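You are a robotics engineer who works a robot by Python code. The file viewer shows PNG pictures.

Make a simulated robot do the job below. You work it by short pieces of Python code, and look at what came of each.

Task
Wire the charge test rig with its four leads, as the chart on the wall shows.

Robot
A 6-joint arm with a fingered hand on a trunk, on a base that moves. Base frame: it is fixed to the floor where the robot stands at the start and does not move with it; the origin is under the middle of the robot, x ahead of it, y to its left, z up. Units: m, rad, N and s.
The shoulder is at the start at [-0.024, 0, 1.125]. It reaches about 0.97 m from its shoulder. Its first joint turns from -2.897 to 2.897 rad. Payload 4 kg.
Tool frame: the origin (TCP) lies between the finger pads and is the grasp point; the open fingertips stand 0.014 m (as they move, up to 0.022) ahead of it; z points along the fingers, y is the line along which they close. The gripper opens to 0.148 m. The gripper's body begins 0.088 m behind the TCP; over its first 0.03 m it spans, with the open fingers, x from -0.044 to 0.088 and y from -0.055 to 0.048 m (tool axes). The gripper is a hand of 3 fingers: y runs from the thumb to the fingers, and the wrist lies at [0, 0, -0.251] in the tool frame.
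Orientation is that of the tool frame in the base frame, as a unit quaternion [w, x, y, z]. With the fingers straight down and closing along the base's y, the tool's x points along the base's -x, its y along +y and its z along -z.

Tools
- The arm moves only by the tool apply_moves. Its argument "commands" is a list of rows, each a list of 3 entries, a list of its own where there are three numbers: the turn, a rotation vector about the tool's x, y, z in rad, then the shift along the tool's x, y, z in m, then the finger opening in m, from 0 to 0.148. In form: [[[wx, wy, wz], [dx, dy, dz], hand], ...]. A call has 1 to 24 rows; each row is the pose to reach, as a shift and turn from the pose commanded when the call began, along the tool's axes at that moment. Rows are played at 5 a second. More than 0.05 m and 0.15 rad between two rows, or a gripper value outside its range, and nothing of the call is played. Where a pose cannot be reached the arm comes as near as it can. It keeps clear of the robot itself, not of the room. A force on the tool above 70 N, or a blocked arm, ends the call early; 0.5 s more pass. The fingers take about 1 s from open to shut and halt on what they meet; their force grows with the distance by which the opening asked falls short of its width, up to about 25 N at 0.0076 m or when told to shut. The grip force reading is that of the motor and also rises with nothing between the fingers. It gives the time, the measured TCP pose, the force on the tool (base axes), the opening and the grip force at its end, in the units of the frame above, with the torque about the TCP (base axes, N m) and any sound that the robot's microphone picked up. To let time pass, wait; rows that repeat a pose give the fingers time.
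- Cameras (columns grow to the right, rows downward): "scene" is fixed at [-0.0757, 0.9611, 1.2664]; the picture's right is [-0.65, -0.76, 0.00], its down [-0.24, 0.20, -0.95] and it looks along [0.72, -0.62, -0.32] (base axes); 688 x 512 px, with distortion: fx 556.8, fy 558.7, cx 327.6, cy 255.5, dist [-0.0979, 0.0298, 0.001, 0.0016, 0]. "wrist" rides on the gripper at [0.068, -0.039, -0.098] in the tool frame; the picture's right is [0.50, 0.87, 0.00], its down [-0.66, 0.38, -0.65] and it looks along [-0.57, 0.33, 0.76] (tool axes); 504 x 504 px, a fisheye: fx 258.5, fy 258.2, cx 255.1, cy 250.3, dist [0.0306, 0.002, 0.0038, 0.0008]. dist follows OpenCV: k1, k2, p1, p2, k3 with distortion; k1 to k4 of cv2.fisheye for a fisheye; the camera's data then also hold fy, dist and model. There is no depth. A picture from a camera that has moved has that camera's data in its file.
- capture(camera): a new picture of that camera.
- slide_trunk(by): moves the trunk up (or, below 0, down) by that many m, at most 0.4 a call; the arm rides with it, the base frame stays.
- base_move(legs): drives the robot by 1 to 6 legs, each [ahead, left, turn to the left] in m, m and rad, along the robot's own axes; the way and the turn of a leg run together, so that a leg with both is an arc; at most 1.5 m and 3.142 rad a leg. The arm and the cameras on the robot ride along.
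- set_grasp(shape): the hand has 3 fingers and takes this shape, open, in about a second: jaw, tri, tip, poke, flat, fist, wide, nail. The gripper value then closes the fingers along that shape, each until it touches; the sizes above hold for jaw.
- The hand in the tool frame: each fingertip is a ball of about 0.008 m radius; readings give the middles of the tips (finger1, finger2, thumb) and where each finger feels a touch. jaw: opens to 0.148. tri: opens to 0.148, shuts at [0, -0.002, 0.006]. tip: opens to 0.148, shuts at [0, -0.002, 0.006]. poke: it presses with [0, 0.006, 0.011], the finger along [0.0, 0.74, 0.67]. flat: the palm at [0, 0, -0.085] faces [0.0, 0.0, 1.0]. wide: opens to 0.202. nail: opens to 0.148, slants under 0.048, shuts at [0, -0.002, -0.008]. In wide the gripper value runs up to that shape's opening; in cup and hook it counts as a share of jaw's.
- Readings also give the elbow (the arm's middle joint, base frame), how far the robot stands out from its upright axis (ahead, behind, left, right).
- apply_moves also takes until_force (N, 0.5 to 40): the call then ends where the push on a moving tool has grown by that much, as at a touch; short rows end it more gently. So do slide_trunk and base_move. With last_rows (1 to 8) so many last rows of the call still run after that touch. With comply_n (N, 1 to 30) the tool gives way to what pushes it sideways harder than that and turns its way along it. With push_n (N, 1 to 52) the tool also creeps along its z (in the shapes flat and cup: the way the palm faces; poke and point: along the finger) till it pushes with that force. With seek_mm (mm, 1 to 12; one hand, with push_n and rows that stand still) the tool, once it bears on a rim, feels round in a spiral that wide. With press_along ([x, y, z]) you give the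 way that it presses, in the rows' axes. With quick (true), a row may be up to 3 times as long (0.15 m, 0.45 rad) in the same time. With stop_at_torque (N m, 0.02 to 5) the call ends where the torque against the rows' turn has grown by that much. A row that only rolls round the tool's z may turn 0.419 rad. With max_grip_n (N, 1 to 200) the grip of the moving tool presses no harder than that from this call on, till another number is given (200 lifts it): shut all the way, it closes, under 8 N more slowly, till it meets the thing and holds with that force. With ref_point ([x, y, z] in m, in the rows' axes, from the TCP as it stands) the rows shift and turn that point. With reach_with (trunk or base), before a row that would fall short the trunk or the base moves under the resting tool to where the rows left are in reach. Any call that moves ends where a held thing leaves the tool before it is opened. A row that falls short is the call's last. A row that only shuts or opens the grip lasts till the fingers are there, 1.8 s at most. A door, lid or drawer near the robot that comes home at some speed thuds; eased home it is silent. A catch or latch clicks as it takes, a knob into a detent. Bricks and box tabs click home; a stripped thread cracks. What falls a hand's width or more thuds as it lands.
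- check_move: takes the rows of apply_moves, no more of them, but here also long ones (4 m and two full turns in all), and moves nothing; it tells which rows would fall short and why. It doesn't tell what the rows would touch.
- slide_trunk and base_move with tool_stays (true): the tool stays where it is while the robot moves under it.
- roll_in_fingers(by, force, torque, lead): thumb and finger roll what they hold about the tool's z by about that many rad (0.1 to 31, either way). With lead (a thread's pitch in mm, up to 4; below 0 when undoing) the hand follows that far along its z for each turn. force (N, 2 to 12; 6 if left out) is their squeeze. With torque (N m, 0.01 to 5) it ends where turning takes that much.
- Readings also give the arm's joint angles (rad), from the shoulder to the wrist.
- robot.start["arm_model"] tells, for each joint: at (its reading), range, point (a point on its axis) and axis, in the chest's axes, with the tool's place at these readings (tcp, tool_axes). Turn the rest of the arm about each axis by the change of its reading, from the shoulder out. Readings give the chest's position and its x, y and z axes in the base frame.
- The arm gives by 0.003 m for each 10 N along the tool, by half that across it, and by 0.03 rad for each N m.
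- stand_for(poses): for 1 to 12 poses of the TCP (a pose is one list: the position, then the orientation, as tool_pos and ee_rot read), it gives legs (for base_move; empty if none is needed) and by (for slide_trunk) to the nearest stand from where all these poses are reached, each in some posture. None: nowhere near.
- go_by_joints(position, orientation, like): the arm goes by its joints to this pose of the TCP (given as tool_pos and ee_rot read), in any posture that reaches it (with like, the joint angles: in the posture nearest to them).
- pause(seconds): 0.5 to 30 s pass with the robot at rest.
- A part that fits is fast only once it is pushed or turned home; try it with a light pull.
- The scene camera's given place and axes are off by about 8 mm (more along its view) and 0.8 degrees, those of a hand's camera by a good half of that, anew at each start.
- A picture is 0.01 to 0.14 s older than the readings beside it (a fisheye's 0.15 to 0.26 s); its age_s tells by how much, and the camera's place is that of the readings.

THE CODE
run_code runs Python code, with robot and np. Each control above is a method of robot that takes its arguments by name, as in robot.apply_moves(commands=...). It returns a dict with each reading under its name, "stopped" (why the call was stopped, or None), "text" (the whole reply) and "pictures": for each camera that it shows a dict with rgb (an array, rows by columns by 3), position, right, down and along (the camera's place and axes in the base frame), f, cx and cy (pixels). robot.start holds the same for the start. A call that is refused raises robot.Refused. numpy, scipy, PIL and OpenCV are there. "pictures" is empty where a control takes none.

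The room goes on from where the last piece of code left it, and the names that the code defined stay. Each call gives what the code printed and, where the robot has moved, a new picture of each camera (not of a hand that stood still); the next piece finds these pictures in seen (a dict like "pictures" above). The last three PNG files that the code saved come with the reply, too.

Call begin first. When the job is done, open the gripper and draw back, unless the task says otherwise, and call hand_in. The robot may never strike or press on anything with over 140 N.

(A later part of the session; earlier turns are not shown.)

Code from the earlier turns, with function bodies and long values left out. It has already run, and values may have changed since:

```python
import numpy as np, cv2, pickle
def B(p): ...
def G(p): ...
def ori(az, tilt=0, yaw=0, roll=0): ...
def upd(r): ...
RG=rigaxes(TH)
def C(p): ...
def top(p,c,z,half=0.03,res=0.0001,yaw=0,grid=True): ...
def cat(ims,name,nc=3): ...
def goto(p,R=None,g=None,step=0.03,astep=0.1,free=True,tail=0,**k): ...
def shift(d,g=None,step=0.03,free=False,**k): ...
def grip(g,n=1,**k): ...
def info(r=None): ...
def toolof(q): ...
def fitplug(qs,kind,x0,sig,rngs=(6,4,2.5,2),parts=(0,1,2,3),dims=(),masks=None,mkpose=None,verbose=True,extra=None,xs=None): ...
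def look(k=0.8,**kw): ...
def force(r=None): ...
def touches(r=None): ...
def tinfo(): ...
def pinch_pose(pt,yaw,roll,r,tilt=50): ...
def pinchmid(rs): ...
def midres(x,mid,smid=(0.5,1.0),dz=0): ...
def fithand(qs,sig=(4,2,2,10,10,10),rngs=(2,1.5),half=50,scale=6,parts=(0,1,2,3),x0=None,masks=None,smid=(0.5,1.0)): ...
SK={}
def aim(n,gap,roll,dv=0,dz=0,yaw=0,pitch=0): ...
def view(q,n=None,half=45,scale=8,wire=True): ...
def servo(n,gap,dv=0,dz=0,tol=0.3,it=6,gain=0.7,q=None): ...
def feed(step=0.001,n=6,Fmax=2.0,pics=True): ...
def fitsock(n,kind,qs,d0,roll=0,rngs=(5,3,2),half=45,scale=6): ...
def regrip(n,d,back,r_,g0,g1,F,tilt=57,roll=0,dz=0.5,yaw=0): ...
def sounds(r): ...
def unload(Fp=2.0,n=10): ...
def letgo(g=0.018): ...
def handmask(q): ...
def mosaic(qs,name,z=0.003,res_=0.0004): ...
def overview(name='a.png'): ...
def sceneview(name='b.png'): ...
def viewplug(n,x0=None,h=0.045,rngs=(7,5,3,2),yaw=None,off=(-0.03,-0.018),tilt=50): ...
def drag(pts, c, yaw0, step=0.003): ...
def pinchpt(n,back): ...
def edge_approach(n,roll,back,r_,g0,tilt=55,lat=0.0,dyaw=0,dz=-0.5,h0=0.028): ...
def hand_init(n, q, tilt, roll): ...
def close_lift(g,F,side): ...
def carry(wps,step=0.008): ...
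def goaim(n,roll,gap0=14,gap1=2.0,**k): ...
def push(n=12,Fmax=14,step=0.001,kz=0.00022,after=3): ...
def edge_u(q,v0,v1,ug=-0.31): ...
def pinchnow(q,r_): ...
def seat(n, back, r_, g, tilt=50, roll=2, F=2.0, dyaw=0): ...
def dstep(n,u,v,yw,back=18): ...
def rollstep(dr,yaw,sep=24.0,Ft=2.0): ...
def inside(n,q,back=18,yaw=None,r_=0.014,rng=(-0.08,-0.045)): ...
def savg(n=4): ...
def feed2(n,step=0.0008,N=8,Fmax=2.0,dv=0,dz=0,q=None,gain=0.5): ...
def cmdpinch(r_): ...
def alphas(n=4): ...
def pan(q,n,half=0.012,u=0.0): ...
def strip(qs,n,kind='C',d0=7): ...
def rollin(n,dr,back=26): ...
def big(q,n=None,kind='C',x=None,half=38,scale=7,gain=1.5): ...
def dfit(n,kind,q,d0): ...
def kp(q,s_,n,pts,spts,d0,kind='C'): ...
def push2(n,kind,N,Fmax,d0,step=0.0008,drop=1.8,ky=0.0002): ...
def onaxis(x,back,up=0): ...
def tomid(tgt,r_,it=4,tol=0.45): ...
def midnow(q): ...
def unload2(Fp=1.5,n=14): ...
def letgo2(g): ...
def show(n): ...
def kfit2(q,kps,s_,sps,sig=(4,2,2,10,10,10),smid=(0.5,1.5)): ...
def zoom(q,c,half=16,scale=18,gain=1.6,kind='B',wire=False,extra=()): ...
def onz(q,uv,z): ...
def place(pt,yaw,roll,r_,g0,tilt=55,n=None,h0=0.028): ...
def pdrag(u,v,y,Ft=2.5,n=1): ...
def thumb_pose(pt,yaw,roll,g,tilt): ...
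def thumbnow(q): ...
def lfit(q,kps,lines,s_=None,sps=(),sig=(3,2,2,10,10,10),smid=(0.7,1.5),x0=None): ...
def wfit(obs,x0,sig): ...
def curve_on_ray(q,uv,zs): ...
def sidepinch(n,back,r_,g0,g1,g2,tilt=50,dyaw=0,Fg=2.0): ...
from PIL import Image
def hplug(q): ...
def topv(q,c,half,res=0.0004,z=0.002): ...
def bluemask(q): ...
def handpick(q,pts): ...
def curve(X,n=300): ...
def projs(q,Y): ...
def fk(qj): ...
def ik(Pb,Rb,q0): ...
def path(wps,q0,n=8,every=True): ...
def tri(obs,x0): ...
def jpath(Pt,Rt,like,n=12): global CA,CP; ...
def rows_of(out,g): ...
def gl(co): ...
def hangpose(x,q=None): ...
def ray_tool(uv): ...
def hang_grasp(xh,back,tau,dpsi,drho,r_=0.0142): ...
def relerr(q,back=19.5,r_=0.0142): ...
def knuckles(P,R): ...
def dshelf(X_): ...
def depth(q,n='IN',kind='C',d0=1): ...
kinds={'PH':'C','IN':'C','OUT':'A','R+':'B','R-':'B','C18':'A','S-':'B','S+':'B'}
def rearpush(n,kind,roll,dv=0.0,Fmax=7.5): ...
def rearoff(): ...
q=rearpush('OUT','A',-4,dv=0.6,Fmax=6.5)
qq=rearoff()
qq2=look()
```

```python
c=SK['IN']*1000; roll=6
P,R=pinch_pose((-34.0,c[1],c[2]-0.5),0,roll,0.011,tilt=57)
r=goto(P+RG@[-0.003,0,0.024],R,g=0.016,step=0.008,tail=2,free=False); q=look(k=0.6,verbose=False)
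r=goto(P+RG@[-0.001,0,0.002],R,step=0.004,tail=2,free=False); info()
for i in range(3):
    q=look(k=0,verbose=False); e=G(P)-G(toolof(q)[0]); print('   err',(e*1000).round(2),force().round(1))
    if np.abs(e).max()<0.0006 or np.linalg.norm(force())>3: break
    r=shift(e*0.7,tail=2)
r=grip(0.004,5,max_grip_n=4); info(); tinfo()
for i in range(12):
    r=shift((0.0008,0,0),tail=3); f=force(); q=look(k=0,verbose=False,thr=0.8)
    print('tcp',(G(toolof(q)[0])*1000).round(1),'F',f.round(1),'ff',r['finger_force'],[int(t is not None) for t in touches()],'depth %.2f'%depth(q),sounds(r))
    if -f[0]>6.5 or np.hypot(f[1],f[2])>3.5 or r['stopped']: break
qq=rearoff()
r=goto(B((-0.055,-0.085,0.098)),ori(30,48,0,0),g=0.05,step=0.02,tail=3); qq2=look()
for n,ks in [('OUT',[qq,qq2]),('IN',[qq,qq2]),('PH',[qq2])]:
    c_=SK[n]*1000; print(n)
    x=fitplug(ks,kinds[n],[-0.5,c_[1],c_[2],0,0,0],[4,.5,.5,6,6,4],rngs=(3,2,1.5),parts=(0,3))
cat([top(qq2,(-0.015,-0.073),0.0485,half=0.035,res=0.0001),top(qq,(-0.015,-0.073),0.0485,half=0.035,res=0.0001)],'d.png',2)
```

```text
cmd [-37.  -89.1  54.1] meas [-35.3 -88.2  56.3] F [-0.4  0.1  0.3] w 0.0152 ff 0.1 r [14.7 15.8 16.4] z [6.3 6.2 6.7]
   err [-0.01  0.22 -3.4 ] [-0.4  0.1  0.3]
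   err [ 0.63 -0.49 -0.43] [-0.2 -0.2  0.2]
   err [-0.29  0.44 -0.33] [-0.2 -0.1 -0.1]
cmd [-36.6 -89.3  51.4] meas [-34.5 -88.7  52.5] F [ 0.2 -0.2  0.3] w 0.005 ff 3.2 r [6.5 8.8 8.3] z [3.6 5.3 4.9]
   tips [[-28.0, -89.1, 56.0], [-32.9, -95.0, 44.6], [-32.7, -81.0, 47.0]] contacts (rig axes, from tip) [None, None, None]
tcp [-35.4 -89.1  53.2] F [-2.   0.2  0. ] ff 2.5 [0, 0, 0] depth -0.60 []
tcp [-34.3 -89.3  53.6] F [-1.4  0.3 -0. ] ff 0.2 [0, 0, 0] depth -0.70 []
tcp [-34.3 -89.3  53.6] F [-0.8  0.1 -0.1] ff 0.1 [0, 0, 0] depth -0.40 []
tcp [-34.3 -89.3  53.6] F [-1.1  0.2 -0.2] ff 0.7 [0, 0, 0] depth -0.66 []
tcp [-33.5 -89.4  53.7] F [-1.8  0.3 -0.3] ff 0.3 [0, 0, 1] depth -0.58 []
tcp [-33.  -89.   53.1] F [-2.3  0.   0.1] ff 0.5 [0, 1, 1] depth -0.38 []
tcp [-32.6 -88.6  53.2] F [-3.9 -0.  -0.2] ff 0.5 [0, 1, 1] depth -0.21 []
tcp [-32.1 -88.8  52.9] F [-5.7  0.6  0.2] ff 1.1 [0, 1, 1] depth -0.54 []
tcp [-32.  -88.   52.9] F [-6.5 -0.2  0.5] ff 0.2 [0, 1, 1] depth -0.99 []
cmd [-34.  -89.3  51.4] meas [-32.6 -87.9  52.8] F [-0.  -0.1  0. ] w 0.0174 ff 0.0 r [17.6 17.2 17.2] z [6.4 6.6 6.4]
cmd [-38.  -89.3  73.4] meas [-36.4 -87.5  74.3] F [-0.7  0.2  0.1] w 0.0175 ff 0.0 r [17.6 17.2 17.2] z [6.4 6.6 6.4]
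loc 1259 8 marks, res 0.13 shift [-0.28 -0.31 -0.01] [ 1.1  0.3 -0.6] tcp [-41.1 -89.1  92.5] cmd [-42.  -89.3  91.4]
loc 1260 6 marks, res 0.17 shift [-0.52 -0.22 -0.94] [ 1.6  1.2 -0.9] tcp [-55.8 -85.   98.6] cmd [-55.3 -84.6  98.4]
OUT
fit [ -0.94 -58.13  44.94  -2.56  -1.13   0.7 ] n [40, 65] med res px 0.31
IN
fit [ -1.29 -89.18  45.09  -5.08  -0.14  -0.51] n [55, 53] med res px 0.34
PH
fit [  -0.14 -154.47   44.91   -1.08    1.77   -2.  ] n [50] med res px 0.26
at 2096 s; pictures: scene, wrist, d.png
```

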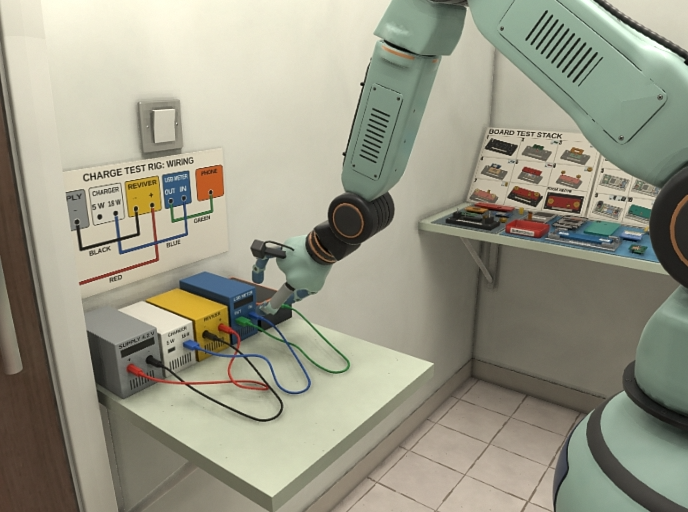

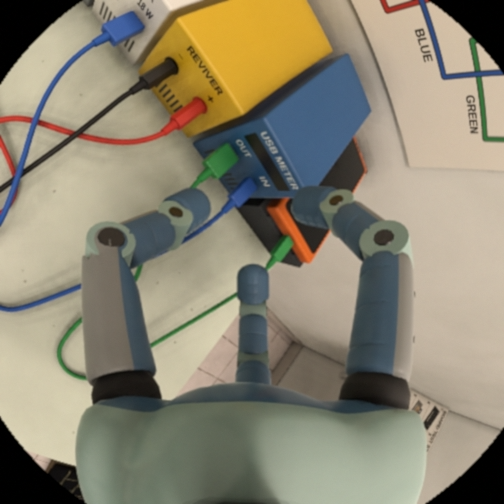

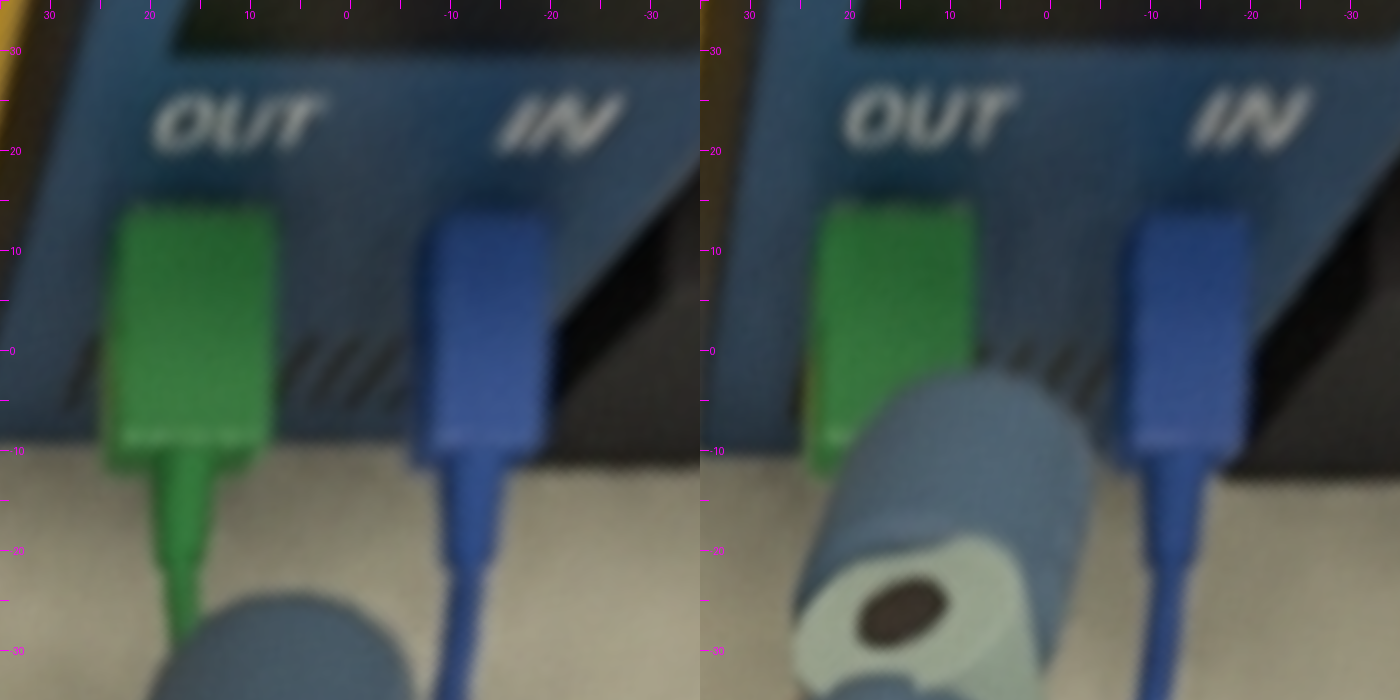

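```python
r=goto(B((-0.11,-0.07,0.17)),ori(30,42,0,0),g=0.08,step=0.02,tail=0)
r=goto(B((-0.15,-0.04,0.21)),ori(30,35,0,0),g=0.148,step=0.02,tail=3); info()
r=upd(robot.pause(seconds=5.0)); print(r['text'][-200:])
qf=look(k=0); s_=savg(5)
Image.fromarray(s_['rgb'][140:440,50:380]).resize((1320,1200),Image.LANCZOS).save('a.png')
```

```text
cmd [-150.4  -39.2  210.3] meas [-151.4  -37.5  211.1] F [-0.1 -0.   0. ] w 0.1474 ff 0.1 r [82.4 81.9 82.4] z [5.4 5.5 5.9]
, heading: [0.0591, 0.3993, 0.196]
stands out: [0.6, 0.26, 0.39, 0.26]
chest position: [0.0166, 0.3915, 1.1627]
chest axes: [[0.978, 0.1894, -0.0877], [-0.1902, 0.9817, 0.0], [0.0861, 0.0167, 0.9962]]
loc 1261 9 marks, res 0.10 shift [-0.02 -0.88 -0.36] [-0.7  0.1 -0.9] tcp [-151.3  -38.9  210.7] cmd [-150.4  -39.2  210.3]
at 2104 s; pictures: scene, wrist, a.png
```

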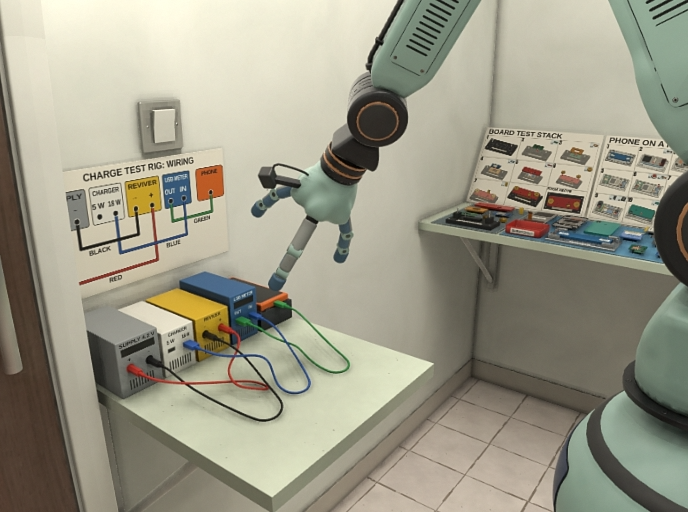

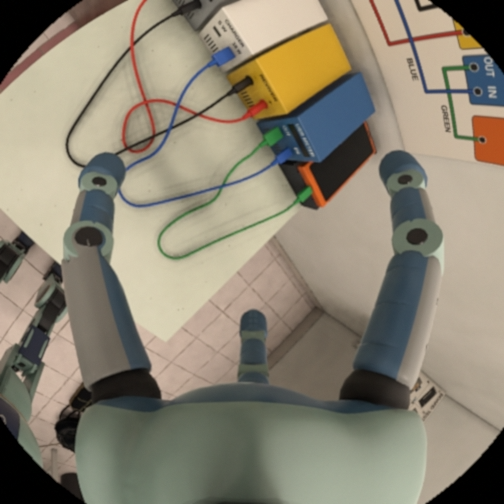

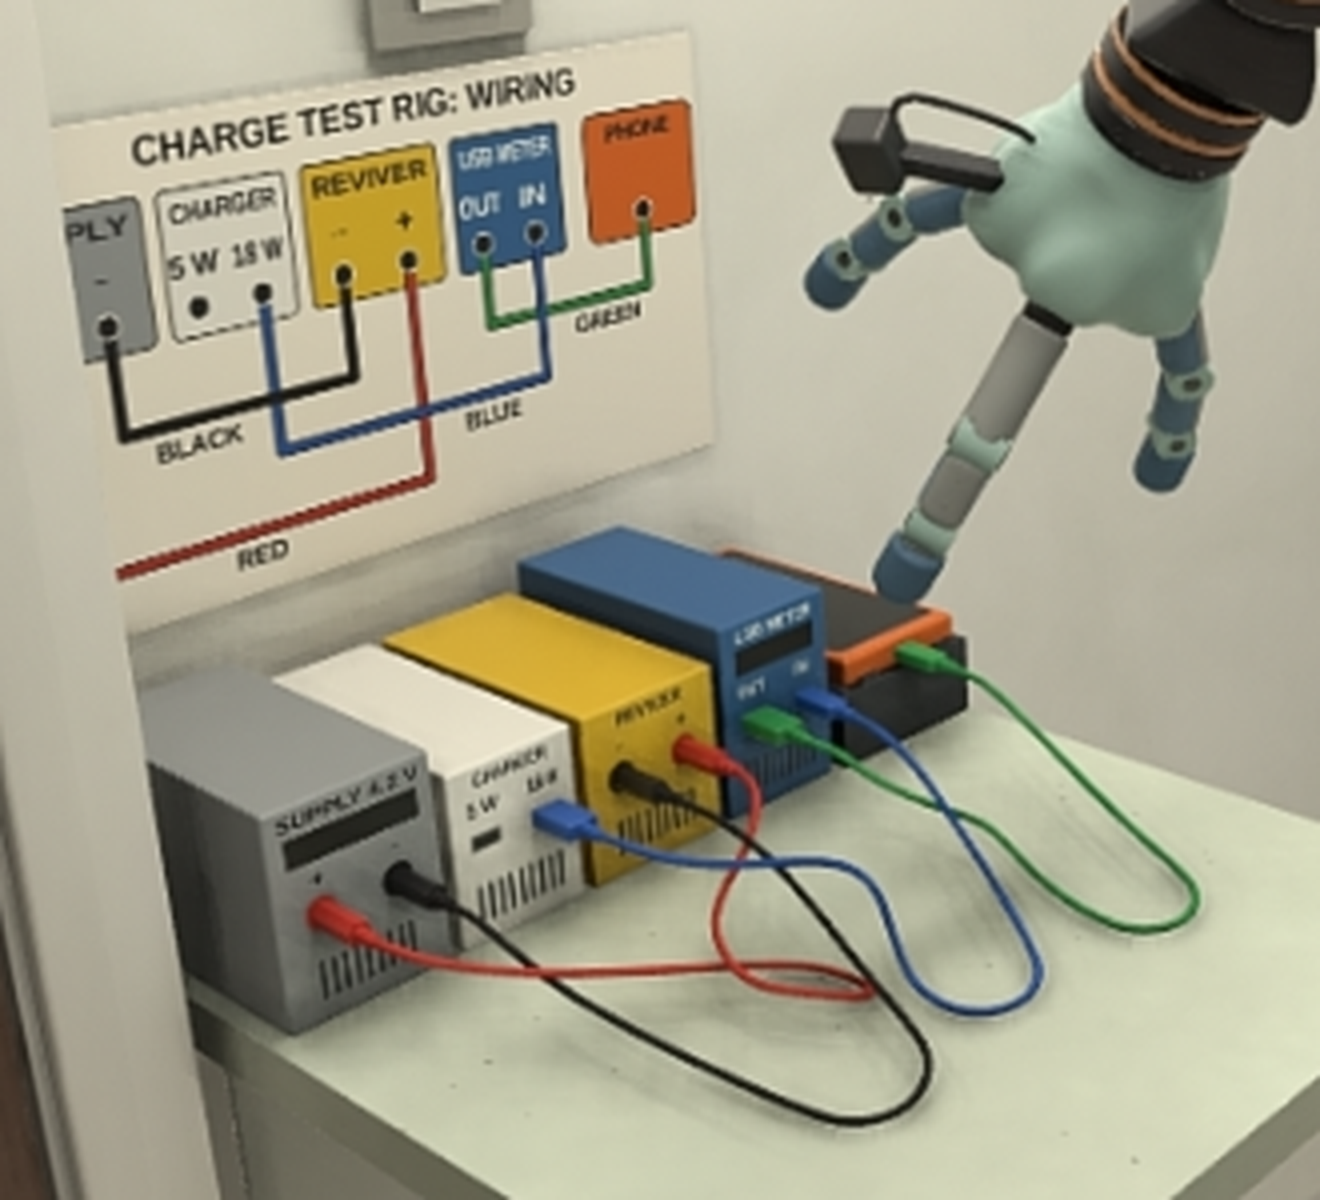

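Request:
hand_in()

```text
Handed in.
```

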